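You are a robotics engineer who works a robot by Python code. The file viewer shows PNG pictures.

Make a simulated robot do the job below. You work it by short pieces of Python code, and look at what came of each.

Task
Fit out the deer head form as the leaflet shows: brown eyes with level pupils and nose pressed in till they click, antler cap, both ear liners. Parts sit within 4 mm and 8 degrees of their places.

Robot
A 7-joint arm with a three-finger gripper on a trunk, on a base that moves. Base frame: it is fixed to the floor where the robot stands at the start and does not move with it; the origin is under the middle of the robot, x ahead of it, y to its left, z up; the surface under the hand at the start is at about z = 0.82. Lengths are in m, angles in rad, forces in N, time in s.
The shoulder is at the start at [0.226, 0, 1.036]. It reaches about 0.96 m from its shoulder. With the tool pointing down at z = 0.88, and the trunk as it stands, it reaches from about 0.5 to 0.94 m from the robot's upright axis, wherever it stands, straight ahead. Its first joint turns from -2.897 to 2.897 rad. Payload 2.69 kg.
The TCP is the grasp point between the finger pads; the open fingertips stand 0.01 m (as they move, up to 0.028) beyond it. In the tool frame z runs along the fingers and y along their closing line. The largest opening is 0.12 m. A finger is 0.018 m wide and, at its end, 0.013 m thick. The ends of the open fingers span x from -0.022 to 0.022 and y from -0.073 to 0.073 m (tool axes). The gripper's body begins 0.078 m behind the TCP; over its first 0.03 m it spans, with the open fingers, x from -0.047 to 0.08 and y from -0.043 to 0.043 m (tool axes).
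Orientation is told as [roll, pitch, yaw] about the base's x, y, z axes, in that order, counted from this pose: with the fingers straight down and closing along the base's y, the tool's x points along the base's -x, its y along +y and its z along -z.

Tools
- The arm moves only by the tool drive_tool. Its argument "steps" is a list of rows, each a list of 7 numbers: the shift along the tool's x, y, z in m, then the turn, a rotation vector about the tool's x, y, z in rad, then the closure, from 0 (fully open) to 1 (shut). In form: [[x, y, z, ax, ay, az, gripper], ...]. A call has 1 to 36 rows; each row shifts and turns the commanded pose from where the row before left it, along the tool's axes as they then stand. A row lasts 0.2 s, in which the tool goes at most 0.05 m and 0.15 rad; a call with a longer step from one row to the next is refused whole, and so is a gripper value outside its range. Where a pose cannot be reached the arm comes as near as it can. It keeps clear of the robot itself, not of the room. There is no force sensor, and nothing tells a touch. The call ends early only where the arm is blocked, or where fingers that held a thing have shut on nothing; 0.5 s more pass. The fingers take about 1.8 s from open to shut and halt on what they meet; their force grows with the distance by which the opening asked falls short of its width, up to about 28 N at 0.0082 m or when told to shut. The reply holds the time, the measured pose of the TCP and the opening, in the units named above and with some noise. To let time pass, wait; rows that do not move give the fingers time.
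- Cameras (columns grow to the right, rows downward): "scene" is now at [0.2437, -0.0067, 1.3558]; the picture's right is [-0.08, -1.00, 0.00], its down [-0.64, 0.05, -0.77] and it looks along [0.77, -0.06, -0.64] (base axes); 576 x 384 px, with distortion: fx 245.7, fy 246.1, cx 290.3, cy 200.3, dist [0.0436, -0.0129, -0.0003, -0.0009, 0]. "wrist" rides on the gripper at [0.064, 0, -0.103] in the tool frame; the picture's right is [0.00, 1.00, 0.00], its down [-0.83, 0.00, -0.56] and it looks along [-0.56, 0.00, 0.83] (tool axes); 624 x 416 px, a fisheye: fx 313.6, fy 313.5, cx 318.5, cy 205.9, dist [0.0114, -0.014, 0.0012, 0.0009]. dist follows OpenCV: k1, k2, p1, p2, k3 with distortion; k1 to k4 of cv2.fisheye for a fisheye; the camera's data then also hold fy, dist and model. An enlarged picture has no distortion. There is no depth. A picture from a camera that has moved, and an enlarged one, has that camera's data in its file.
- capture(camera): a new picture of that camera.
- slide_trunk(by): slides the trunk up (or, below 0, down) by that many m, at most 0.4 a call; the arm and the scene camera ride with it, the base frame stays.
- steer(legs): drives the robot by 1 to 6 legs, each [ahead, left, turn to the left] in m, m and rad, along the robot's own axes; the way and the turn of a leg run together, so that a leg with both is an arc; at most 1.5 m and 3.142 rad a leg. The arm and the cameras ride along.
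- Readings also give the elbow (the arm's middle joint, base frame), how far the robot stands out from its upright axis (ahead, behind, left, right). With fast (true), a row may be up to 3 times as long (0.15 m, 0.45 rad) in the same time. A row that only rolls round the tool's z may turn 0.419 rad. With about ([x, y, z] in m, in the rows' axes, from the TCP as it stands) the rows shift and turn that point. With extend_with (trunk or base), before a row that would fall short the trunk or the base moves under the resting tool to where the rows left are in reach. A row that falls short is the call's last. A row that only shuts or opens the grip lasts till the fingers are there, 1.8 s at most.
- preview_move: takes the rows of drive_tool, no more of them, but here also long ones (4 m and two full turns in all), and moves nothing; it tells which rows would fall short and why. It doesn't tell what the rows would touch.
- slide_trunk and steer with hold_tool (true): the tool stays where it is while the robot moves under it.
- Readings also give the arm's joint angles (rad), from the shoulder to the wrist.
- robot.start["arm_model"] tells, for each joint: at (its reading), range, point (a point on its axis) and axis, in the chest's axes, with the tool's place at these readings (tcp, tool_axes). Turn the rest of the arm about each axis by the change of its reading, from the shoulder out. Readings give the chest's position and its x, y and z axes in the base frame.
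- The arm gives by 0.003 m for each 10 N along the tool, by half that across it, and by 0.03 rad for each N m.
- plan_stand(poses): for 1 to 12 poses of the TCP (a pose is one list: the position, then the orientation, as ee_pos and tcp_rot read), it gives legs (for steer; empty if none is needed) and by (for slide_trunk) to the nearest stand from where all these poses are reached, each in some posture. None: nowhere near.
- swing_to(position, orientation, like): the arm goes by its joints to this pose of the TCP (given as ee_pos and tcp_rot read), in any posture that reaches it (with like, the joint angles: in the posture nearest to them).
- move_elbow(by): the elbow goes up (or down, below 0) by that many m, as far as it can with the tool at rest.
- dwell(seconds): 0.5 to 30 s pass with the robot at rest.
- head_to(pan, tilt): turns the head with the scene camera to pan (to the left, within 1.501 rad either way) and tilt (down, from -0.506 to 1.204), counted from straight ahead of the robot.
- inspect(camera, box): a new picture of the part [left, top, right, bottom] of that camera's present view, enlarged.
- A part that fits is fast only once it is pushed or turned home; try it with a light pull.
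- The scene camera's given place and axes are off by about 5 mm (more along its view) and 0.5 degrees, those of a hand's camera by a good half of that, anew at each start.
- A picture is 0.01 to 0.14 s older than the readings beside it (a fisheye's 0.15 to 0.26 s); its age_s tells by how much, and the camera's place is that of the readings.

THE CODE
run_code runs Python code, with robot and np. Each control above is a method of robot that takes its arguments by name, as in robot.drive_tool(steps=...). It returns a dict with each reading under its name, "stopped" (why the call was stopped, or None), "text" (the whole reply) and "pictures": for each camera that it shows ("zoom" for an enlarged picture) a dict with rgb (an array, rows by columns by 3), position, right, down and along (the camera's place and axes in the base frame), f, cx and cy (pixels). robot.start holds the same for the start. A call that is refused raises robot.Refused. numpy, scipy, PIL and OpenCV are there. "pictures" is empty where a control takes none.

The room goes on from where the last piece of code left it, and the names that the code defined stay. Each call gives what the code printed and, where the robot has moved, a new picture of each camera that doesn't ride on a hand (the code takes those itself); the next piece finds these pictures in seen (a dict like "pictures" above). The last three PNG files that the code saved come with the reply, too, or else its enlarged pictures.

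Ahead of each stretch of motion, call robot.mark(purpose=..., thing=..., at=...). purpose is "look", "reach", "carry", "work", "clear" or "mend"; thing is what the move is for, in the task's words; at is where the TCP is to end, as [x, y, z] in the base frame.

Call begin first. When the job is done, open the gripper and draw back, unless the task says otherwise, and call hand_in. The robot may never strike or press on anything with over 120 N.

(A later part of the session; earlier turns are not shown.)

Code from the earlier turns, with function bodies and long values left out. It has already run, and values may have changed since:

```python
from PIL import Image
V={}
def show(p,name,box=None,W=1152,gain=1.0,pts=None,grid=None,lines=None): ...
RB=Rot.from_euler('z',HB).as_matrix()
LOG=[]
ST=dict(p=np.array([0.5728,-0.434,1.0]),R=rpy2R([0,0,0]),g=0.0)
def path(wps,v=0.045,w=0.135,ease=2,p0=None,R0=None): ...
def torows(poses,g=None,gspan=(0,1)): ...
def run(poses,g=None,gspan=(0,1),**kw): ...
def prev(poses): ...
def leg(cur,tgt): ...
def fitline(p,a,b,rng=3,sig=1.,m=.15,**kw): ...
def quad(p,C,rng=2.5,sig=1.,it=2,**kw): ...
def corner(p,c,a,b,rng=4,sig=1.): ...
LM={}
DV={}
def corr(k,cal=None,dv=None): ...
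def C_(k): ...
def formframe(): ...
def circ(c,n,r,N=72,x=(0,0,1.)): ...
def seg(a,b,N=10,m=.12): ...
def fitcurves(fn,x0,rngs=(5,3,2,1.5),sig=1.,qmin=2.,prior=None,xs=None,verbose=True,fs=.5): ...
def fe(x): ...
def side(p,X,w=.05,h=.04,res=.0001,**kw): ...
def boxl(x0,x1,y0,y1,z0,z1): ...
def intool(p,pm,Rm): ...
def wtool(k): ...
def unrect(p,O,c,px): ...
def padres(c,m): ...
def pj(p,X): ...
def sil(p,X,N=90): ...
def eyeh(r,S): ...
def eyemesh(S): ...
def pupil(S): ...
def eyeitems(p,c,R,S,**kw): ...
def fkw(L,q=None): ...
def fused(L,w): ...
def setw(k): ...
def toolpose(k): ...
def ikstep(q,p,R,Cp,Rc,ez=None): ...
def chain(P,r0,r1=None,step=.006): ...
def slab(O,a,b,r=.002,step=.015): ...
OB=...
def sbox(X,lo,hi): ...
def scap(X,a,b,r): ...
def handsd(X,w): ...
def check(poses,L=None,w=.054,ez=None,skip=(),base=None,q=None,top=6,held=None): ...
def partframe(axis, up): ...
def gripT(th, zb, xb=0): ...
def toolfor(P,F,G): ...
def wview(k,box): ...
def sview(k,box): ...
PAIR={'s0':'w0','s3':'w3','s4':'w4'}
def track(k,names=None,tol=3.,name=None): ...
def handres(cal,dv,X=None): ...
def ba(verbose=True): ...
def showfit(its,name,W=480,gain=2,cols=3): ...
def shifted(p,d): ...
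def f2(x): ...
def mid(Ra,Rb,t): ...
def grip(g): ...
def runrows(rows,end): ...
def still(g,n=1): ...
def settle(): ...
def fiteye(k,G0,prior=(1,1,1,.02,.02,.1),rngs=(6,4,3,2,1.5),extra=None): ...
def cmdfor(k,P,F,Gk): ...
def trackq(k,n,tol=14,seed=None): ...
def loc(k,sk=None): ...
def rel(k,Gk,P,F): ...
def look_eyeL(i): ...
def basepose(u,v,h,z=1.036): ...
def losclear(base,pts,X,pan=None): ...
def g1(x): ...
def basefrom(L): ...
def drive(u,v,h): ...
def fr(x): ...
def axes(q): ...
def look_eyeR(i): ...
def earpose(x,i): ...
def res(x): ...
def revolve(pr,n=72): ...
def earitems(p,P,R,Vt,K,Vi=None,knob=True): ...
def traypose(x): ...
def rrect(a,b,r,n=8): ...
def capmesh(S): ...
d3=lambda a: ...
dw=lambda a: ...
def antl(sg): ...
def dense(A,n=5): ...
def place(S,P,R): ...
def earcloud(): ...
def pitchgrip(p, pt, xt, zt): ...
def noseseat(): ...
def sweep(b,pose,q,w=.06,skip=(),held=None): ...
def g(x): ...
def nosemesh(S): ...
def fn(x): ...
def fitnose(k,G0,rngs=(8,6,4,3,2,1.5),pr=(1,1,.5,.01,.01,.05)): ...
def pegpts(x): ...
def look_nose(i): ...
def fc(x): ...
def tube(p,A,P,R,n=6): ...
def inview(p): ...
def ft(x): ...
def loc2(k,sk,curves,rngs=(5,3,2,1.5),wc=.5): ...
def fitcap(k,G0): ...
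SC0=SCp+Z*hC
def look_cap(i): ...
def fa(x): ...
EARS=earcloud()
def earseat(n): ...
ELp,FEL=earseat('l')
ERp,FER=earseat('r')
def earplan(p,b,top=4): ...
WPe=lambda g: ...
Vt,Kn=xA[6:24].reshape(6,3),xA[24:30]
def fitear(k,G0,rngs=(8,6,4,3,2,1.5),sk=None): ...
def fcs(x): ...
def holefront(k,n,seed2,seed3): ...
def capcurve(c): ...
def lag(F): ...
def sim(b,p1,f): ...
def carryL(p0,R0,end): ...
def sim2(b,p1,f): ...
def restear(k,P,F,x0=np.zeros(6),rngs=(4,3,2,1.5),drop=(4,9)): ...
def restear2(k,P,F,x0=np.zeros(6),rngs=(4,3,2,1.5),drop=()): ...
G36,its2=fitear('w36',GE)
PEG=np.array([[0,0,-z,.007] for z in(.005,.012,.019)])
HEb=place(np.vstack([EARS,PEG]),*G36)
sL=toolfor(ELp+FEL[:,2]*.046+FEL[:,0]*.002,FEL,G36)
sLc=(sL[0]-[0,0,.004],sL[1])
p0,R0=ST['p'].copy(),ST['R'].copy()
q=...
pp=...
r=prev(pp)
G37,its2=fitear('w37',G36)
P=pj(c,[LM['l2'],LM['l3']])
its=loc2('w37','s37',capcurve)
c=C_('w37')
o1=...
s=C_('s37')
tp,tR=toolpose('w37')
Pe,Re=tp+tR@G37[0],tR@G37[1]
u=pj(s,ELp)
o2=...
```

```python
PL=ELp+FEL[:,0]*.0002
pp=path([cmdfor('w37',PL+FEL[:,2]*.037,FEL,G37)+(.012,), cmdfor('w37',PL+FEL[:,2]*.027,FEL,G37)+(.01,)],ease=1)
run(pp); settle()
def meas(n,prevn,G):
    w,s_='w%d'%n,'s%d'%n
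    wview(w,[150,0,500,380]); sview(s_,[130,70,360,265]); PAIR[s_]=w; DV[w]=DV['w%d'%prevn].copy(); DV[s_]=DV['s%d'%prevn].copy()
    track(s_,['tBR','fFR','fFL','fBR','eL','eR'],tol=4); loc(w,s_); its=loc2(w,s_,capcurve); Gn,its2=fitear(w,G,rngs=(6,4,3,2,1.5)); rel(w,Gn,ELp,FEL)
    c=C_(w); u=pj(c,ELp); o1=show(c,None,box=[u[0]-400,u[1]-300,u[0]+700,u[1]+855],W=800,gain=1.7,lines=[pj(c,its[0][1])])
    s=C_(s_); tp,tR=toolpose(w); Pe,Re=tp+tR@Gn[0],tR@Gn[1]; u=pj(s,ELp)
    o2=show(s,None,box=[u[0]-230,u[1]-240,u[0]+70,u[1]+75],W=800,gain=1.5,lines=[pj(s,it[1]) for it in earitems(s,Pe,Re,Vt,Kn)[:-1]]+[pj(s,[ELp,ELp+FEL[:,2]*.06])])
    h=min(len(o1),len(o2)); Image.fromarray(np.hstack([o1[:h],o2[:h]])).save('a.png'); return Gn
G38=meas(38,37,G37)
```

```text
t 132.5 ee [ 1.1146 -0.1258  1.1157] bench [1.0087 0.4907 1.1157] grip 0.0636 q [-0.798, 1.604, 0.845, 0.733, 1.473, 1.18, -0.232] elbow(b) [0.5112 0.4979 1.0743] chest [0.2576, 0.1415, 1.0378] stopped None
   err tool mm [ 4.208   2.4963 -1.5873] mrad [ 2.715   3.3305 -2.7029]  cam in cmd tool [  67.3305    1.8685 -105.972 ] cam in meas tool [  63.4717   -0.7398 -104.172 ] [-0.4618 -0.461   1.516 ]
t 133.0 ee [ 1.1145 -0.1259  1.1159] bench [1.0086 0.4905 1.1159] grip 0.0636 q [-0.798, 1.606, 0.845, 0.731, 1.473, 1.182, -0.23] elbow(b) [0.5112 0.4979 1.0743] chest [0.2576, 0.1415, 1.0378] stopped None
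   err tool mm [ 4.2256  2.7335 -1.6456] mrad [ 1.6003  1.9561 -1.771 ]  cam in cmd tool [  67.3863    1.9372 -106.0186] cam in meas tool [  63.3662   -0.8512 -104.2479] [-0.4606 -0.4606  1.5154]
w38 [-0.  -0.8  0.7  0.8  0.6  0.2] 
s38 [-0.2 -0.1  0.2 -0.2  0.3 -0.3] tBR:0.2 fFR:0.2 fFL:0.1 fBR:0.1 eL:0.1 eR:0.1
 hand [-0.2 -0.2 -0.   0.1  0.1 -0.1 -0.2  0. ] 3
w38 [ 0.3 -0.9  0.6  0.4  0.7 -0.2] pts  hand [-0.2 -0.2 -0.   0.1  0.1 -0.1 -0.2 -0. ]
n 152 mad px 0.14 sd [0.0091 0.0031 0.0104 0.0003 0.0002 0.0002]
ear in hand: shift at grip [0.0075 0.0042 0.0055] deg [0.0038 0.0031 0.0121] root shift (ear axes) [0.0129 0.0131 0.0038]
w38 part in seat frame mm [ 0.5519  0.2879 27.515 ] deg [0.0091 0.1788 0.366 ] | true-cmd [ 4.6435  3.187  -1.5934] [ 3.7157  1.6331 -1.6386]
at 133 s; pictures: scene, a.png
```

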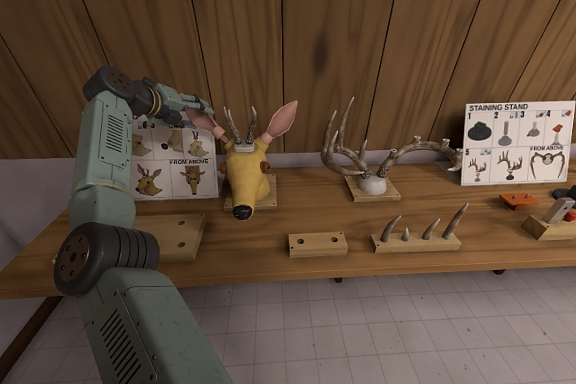

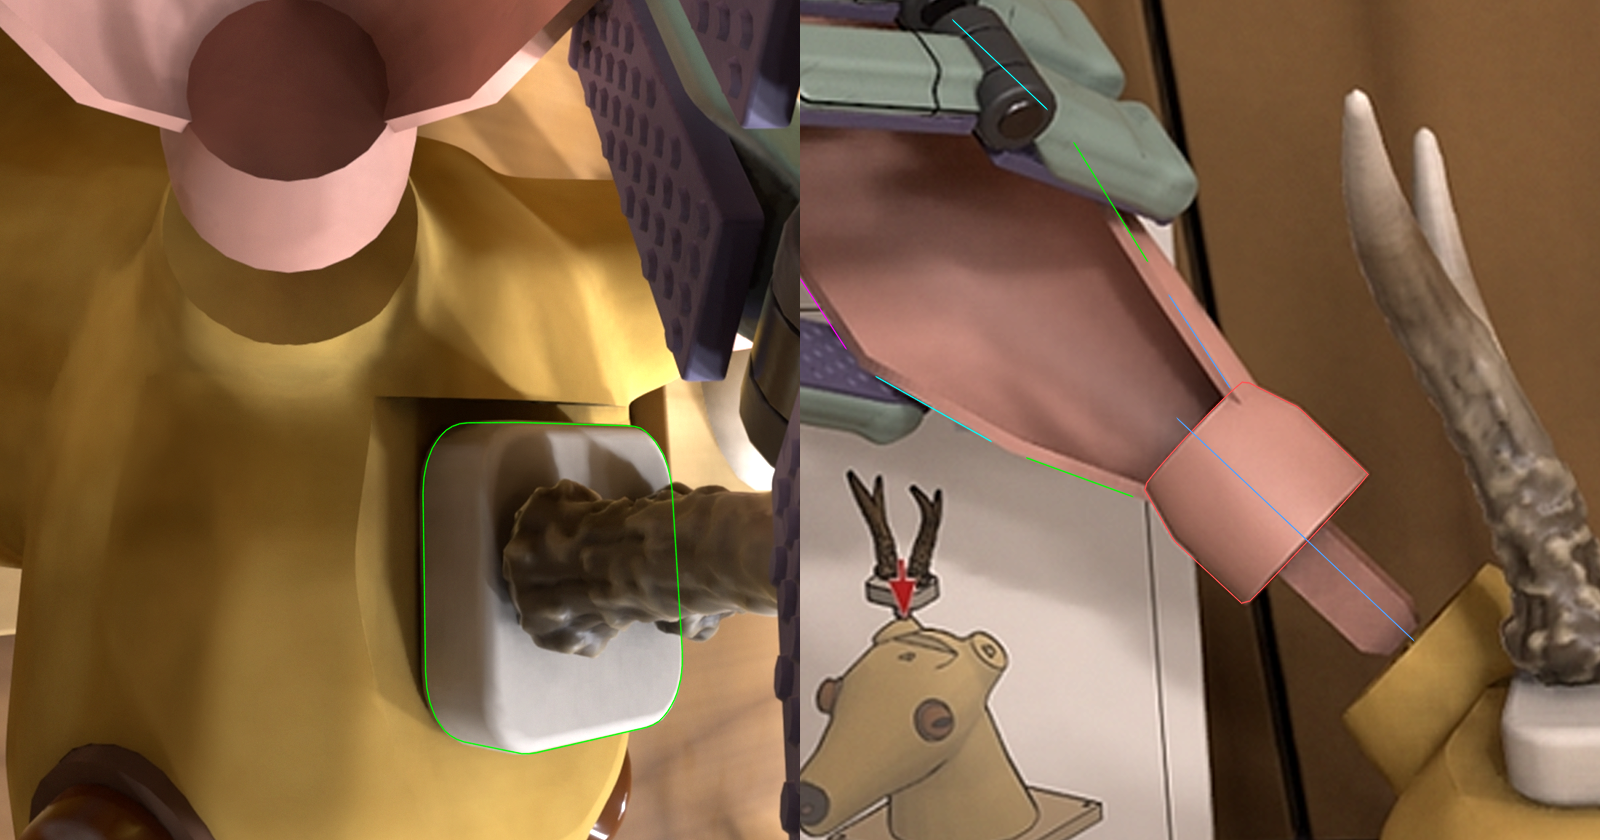

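```python
e0=lag(FEL)
robot.mark(purpose='work',thing='ear liner',at=toolfor(ELp,FEL,G38)[0].tolist())
run(path([cmdfor('w38',PL+FEL[:,2]*.0236,FEL,G38)+(.004,),cmdfor('w38',PL+FEL[:,2]*.012,FEL,G38)+(.004,)],ease=0))
d=lag(FEL)-e0; print('lag',d)
if d[2]<3:
    run(path([cmdfor('w38',PL-FEL[:,2]*.004,FEL,G38)+(.004,)],ease=1)); settle(); print('lag',lag(FEL)-e0)
G39=meas(39,38,G38)
```

```text
t 134.2 ee [ 1.1068 -0.1322  1.105 ] bench [1.0055 0.4811 1.105 ] grip 0.0636 q [-0.827, 1.559, 0.855, 0.833, 1.484, 1.155, -0.272] elbow(b) [0.5056 0.5055 1.0564] chest [0.2576, 0.1415, 1.0378] stopped None
   err tool mm [ 4.8629  1.8933 -2.255 ] mrad [-3.363  -1.836  -4.3974]  cam in cmd tool [  68.6419    2.5698 -105.3218] cam in meas tool [  63.5853    1.3034 -103.1804] [-0.4614 -0.4605  1.5177]
lag [-0.2314  0.8376  0.8604]
t 135.5 ee [ 1.0986 -0.1375  1.0967] bench [1.0014 0.4722 1.0967] grip 0.0636 q [-0.853, 1.524, 0.871, 0.915, 1.501, 1.126, -0.318] elbow(b) [0.4967 0.5119 1.0434] chest [0.2575, 0.1415, 1.038] stopped None
   err tool mm [ 6.7094  2.5724 -5.8286] mrad [-2.6262  9.2177 -5.7156]  cam in cmd tool [  71.5008    1.5187 -109.8125] cam in meas tool [  65.7514   -0.4083 -103.3842] [-0.4646 -0.4607  1.5183]
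t 136.0 ee [ 1.0986 -0.1375  1.0967] bench [1.0014 0.4722 1.0967] grip 0.0636 q [-0.852, 1.524, 0.869, 0.913, 1.501, 1.127, -0.316] elbow(b) [0.4999 0.5132 1.045 ] chest [0.2575, 0.1415, 1.0379] stopped None
   err tool mm [ 6.7094  2.5724 -5.8286] mrad [-3.7486  7.8375 -4.8018]  cam in cmd tool [  71.6271    1.6109 -109.738 ] cam in meas tool [  65.7331   -0.2592 -103.3997] [-0.4631 -0.4612  1.5177]
lag [-2.4047  0.1756  4.2485]
w39 [-0.1 -0.6  0.2  0.5  0.3  0.2] 
s39 [-0.2 -0.1  0.2 -0.2  0.3 -0.2] tBR:0.1 fFR:0.3 fFL:0.1 fBR:0.2 eL:0.1 eR:0.1
 hand [-0.2 -0.  -0.   0.1  0.1  0.  -0.1 -0.1] 3
w39 [ 0.7 -0.7  0.1  0.1 -0.2  0.8] pts  hand [-0.2 -0.  -0.   0.1  0.1  0.  -0.2 -0.1]
n 151 mad px 0.15 sd [0.0095 0.0032 0.0109 0.0003 0.0002 0.0002]
ear in hand: shift at grip [ 0.0383  0.0023 -0.0338] deg [-0.0025  0.2222 -0.0091] root shift (ear axes) [ 0.3    -0.0168  0.0506]
w39 part in seat frame mm [-0.1717  0.0853  0.1162] deg [-0.2873 -0.5778 -0.322 ] | true-cmd [ 7.4542  2.5515 -4.5802] [-3.572   7.8848 -2.942 ]
at 136 s; pictures: scene, a.png
```

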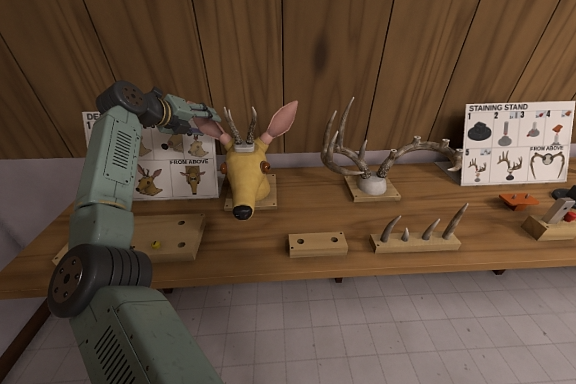

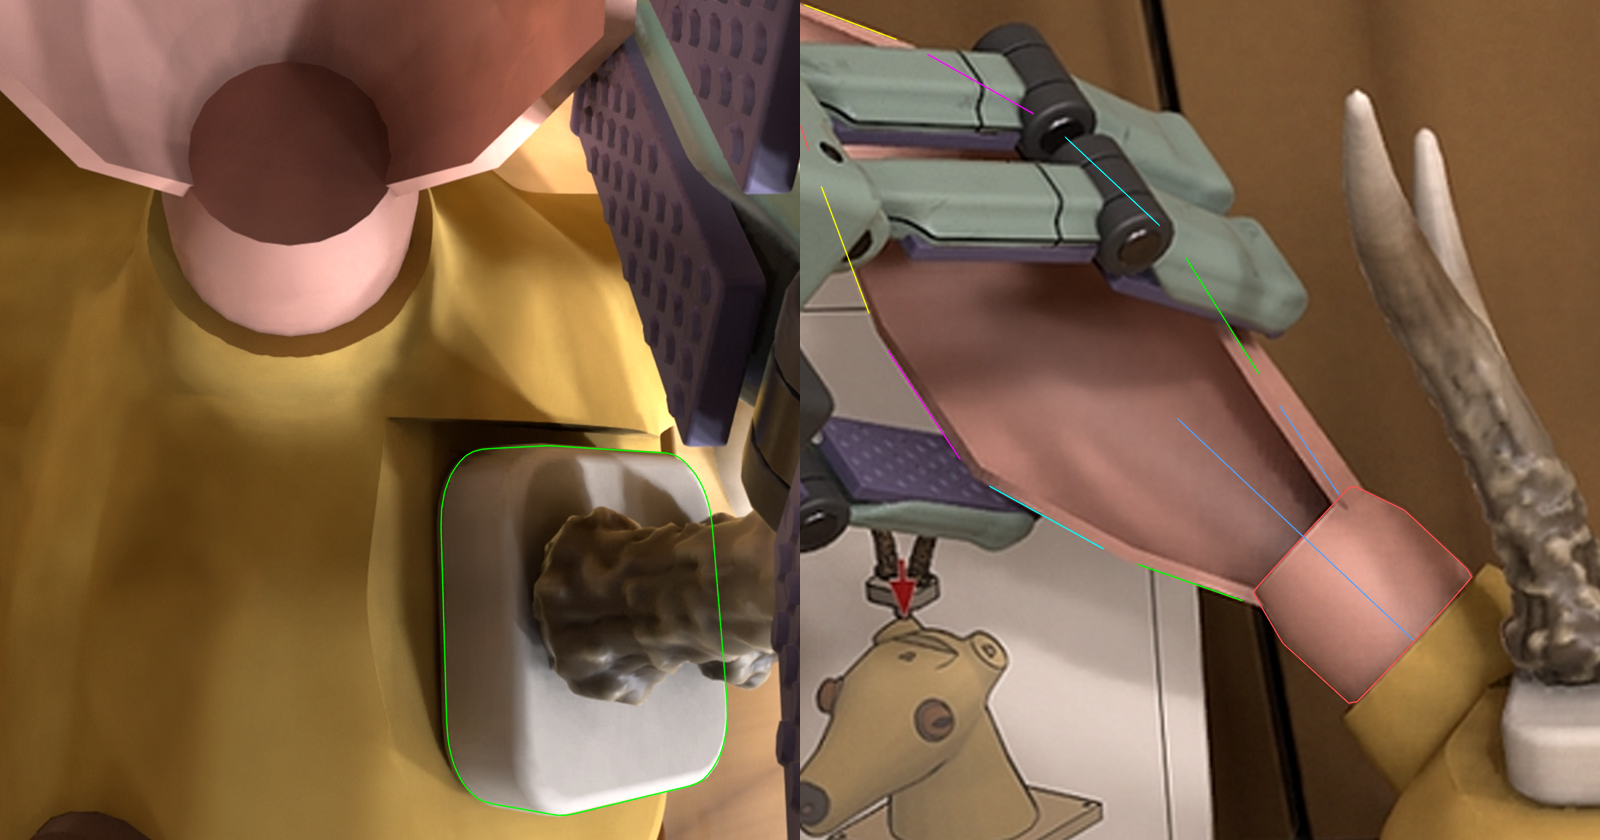

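```python
OB['earR']=place(EARS,ELp,FEL)
ez=(ST['p']+FEL[:,2]*.0032,ST['R'].copy())
pp=path([(ez[0]-ez[1][:,2]*.05,ez[1],.025),(ez[0]-ez[1][:,2]*.17,ez[1],.04)],p0=ez[0],R0=ez[1])
n=len(pp)-1
rows=torows([(ST['p'],ST['R']),ez])+still(.305,1)+[r[:6]+[float(.305*np.clip((n-1-i)/(n-3),0,1))] for i,r in enumerate(torows(pp))]
t_=robot.preview_move(steps=rows)['text']; print(t_,[round(r[6],2) for r in rows]); check(pp[:4],w=.083); check(pp[4:],w=.12)
assert 'every row' in t_ and min(v[0] for v in check.best.values())>.012
robot.mark(purpose='clear',thing='ear liner',at=pp[-1][0].tolist())
r=runrows(rows,pp[-1])
sview('s40',[130,70,480,275]); DV['s40']=DV['s39'].copy(); track('s40',['tBR','fFR','fFL','fBR','eL','eR','tine','rFL','rFR'],tol=4); loc('s40')
_,_,iR=restear2('s40',ERp,FER,[0,0,0,.022,0,0],rngs=(2,1.5,1)); _,_,iL=restear2('s40',ELp,FEL,[0,0,0,-.022,0,0],rngs=(3,2,1.5,1))
s=C_('s40'); u=pj(s,SC0); bx=[u[0]-400,u[1]-340,u[0]+400,u[1]+470]
Image.fromarray(np.hstack([show(s,None,box=bx,W=850,gain=1.5),show(s,None,box=bx,W=850,gain=1.5,lines=[pj(s,it[1]) for it in iR+iL+capcurve(s)])])).save('a.png')
w=robot.capture(camera='wrist')['pictures']['wrist']; show(w,'b.png',gain=1.6)
```

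```text
every row is in reach [1.0, 0.3, 0.3, 0.3, 0.3, 0.23, 0.15, 0.08, 0.0]
 ik err 0.0000 lim 0.65 q [-0.95  1.52  0.85  1.04  1.48  1.18 -0.36] elbow [0.472 0.537 1.042] wrist [0.78  0.592 1.222]
   earR/fingers 5@1, earR/thumb 13@0, cap/fingers 29@0, stubs/fingers 59@0, cap/body 65@0, form/fingers 67@0
 ik err 0.0000 lim 0.62 q [-1.15  1.54  0.77  1.19  1.4   1.33 -0.41] elbow [0.412 0.577 1.053] wrist [0.687 0.644 1.277]
   cap/fingers 34@0, earR/fingers 66@0, earR/thumb 71@0, cap/body 125@0, form/fingers 128@0, stubs/fingers 128@0
t 138.7 ee [ 1.0277 -0.0066  1.174 ] bench [0.8714 0.5448 1.174 ] grip 0.12 q [-1.136, 1.55, 0.754, 1.171, 1.415, 1.335, -0.414] elbow(b) [0.4137 0.5759 1.0531] chest [0.2585, 0.1418, 1.0353] stopped None
   err tool mm [ 4.6048  2.1444 -1.9635] mrad [-1.5547  4.3805 -2.5283]  cam in cmd tool [  67.0264    2.8928 -106.577 ] cam in meas tool [  62.877     1.0693 -104.3377] [-0.4607 -0.4586  1.5175]
s40 [-0.2 -0.   0.2 -0.3  0.2 -0.3] tBR:0.1 fFR:0.2 fFL:0.1 fBR:0.1 eL:0.1 eR:0.0 tine:0.1 rFL:0.1 rFR:0.1
n 194 mad px 0.09 sd [0.1294 0.0365 0.0112 0.0003 0.0009 0.0005]
ear at rest mm [ 0.5014 -0.385   0.2247] deg [ 1.1962 -0.1484 -0.3902]
n 196 mad px 0.15 sd [0.2198 0.0976 0.0179 0.0005 0.0011 0.0011]
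ear at rest mm [-0.0936  0.327   0.3183] deg [-1.3313  0.0095 -0.2469]
at 139 s; pictures: scene, a.png, b.png
```

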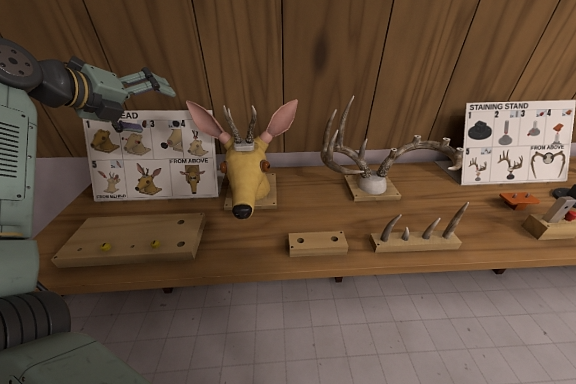

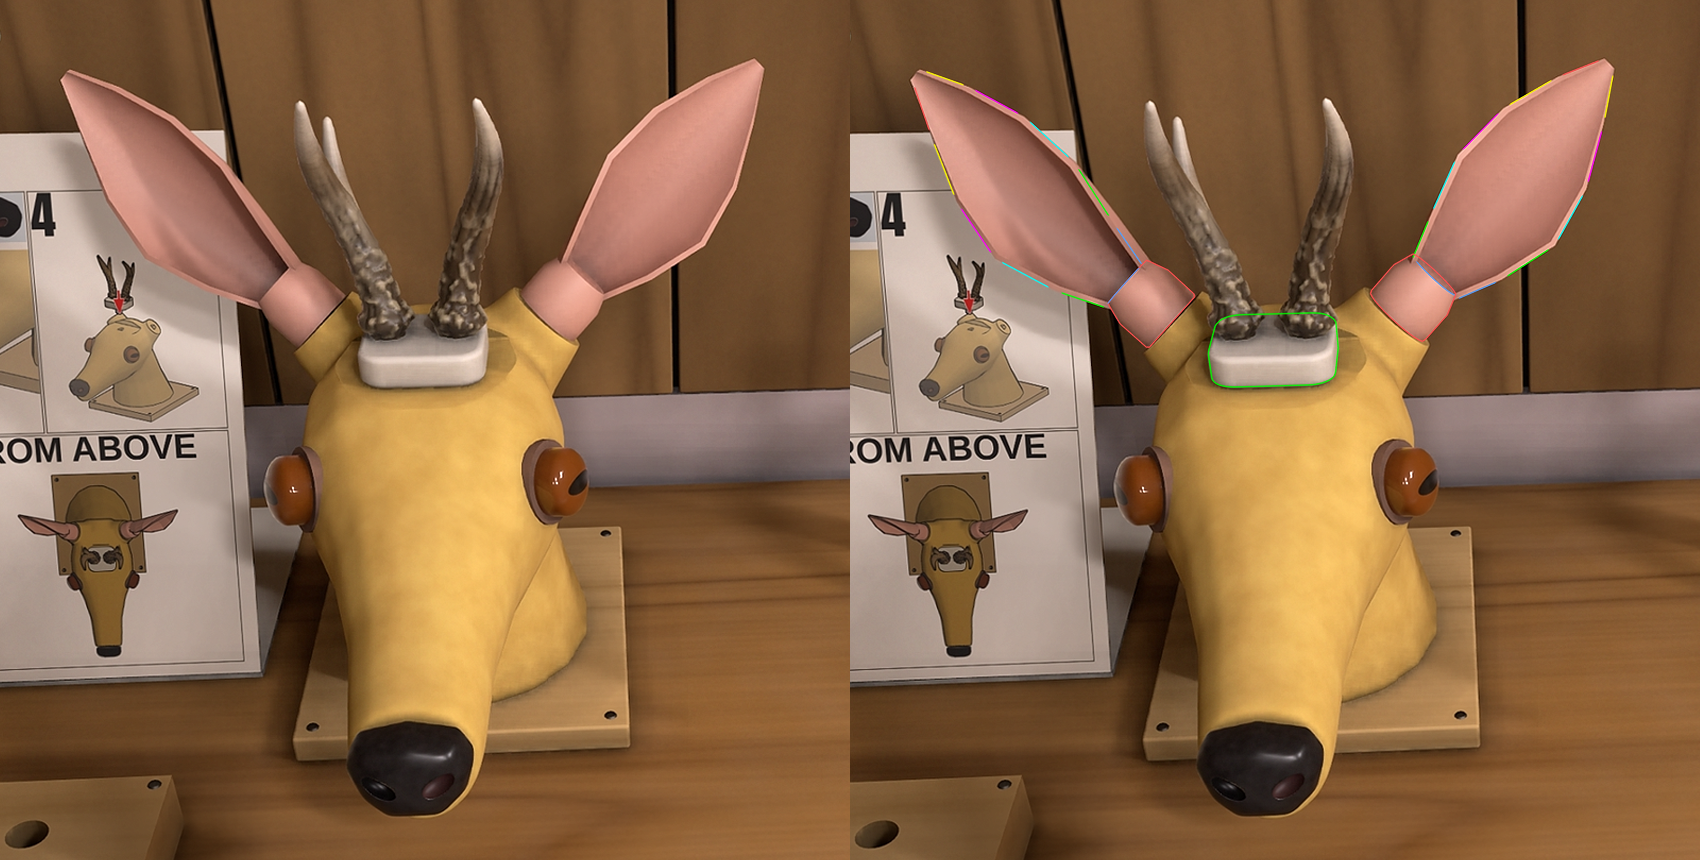

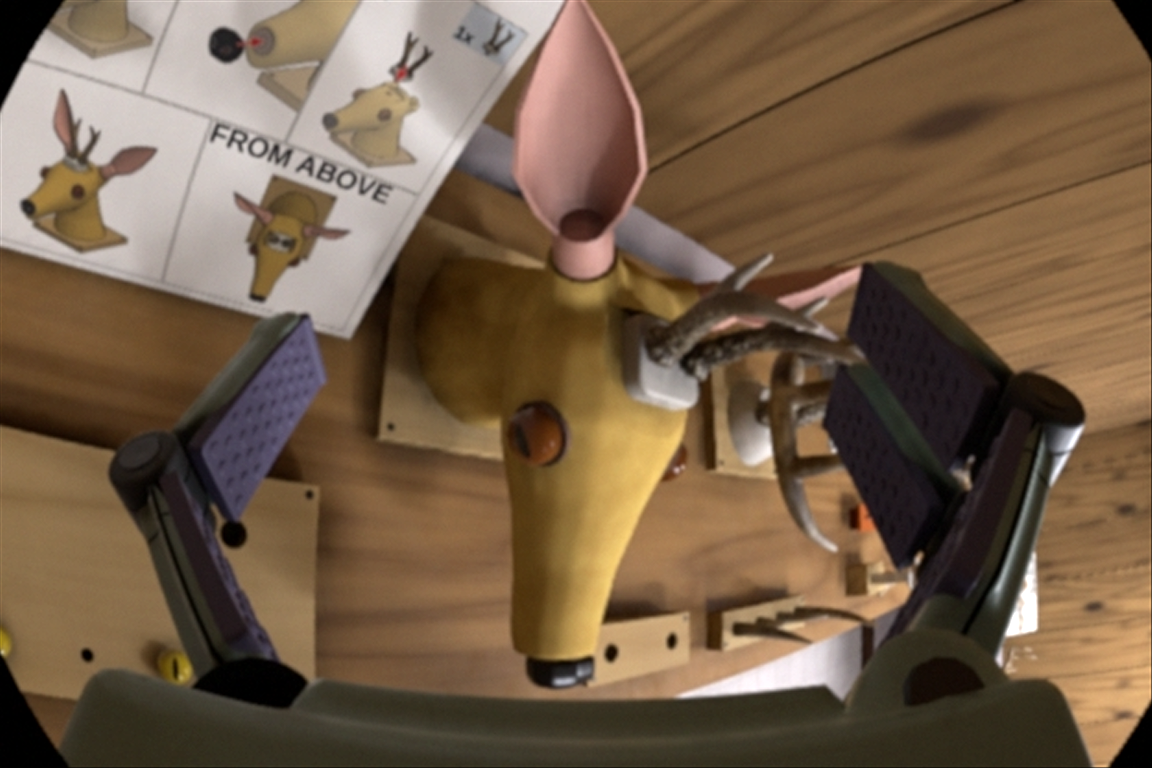

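```python
wview('w40',[150,100,420,380]); track('w40',['fFL','tBR'],tol=7); loc('w40'); loc2('w40',None,capcurve)
T=[]
for k,E in (('w33',OB['eyes'][np.argmin(OB['eyes'][:,:3]@RB[:,1]),:3]),('w40',OB['eyes'][np.argmax(OB['eyes'][:,:3]@RB[:,1]),:3])):
    c=C_(k); u=pj(c,E); sg=1 if k=='w40' else -1
    Ls=[]
    for dz in(-.004,0,.004,.008):
        a=np.radians(np.linspace(60,180,30)); rr=np.sqrt(.0125**2-dz**2)
        Ls.append(pj(c,E+np.c_[rr*np.cos(a),sg*rr*np.sin(a),np.full(30,dz)]@RB.T))
    bx=[u[0]-130,u[1]-130,u[0]+130,u[1]+131]
    T.append(np.vstack([show(c,None,box=bx,W=520,gain=2.2)[:520],show(c,None,box=bx,W=520,gain=2.2,lines=Ls)[:520]]))
Image.fromarray(np.hstack(T)).save('a.png')
show(robot.inspect(camera='scene',box=[40,80,576,290])['pictures']['zoom'],'b.png',gain=1.4,W=1400)
```

```text
w40 [ 0.5 -2.4  0.  -3.1 -1.6  2.9] fFL:1.4 tBR:1.4
w40 [-0.3 -2.6  0.4 -2.7 -4.4  0.7] pts [[-2.5, -0.9], [0.6, 0.1]] hand
at 139 s; pictures: a.png, b.png
```

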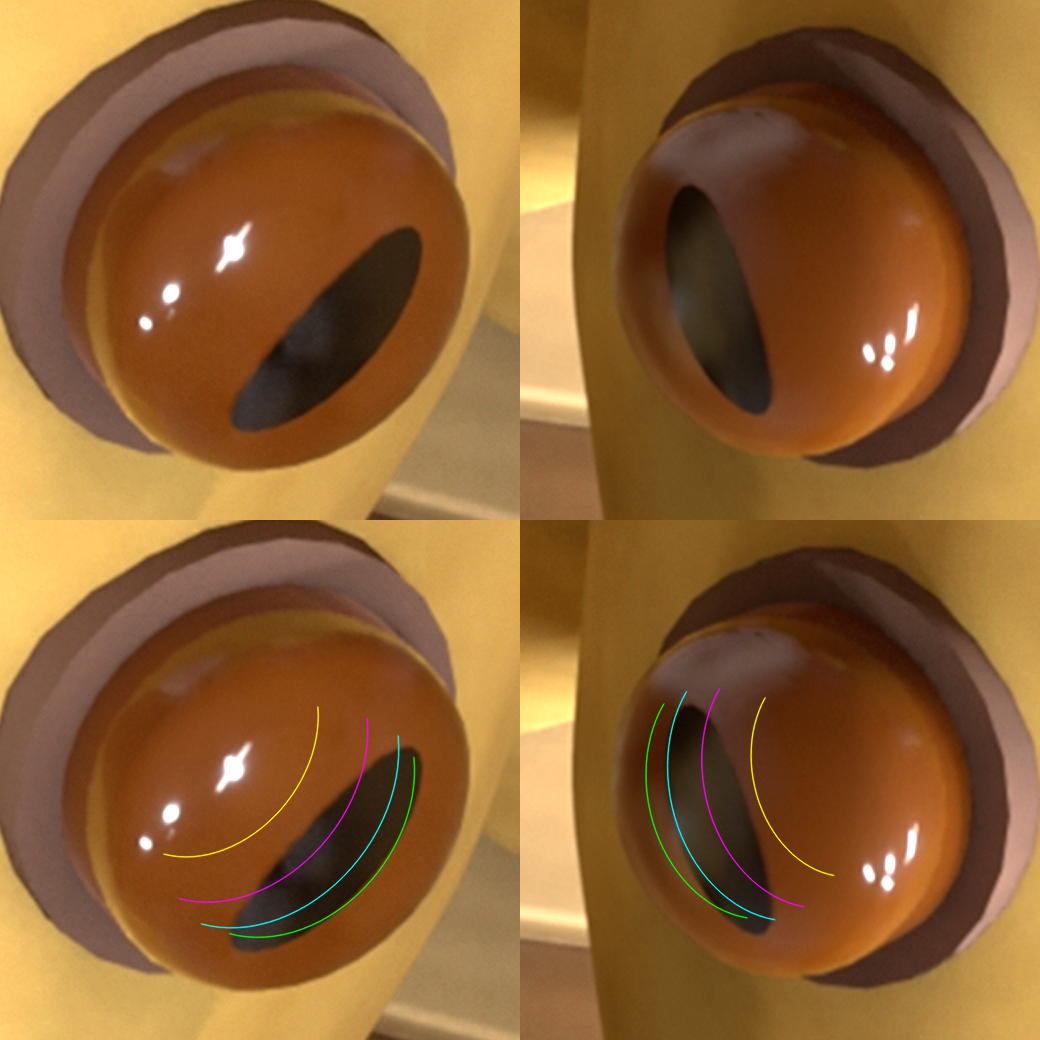

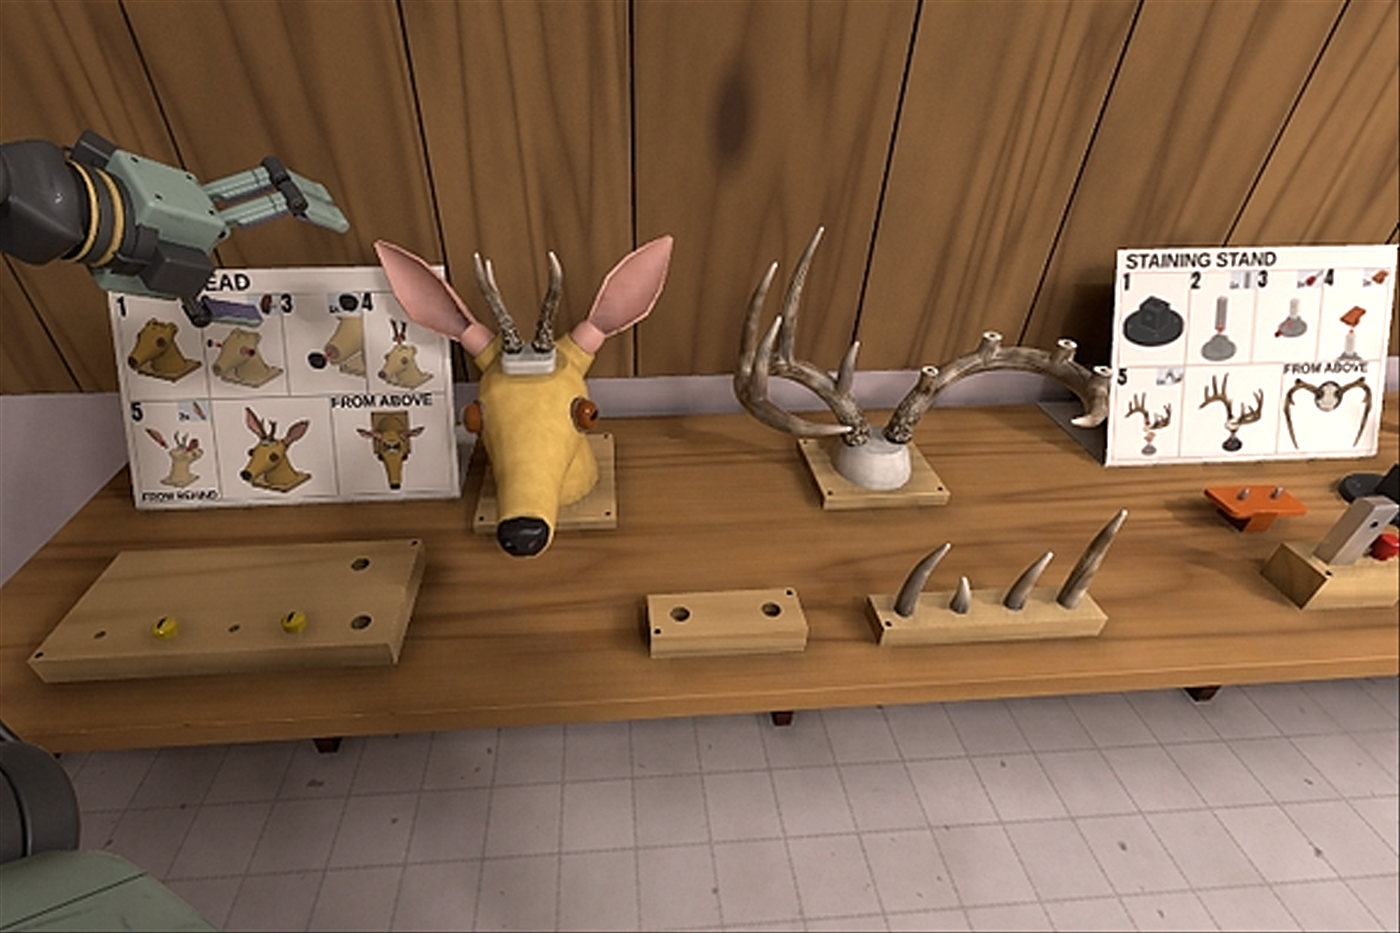

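Request:
hand_in()

```text
Handed in.
```

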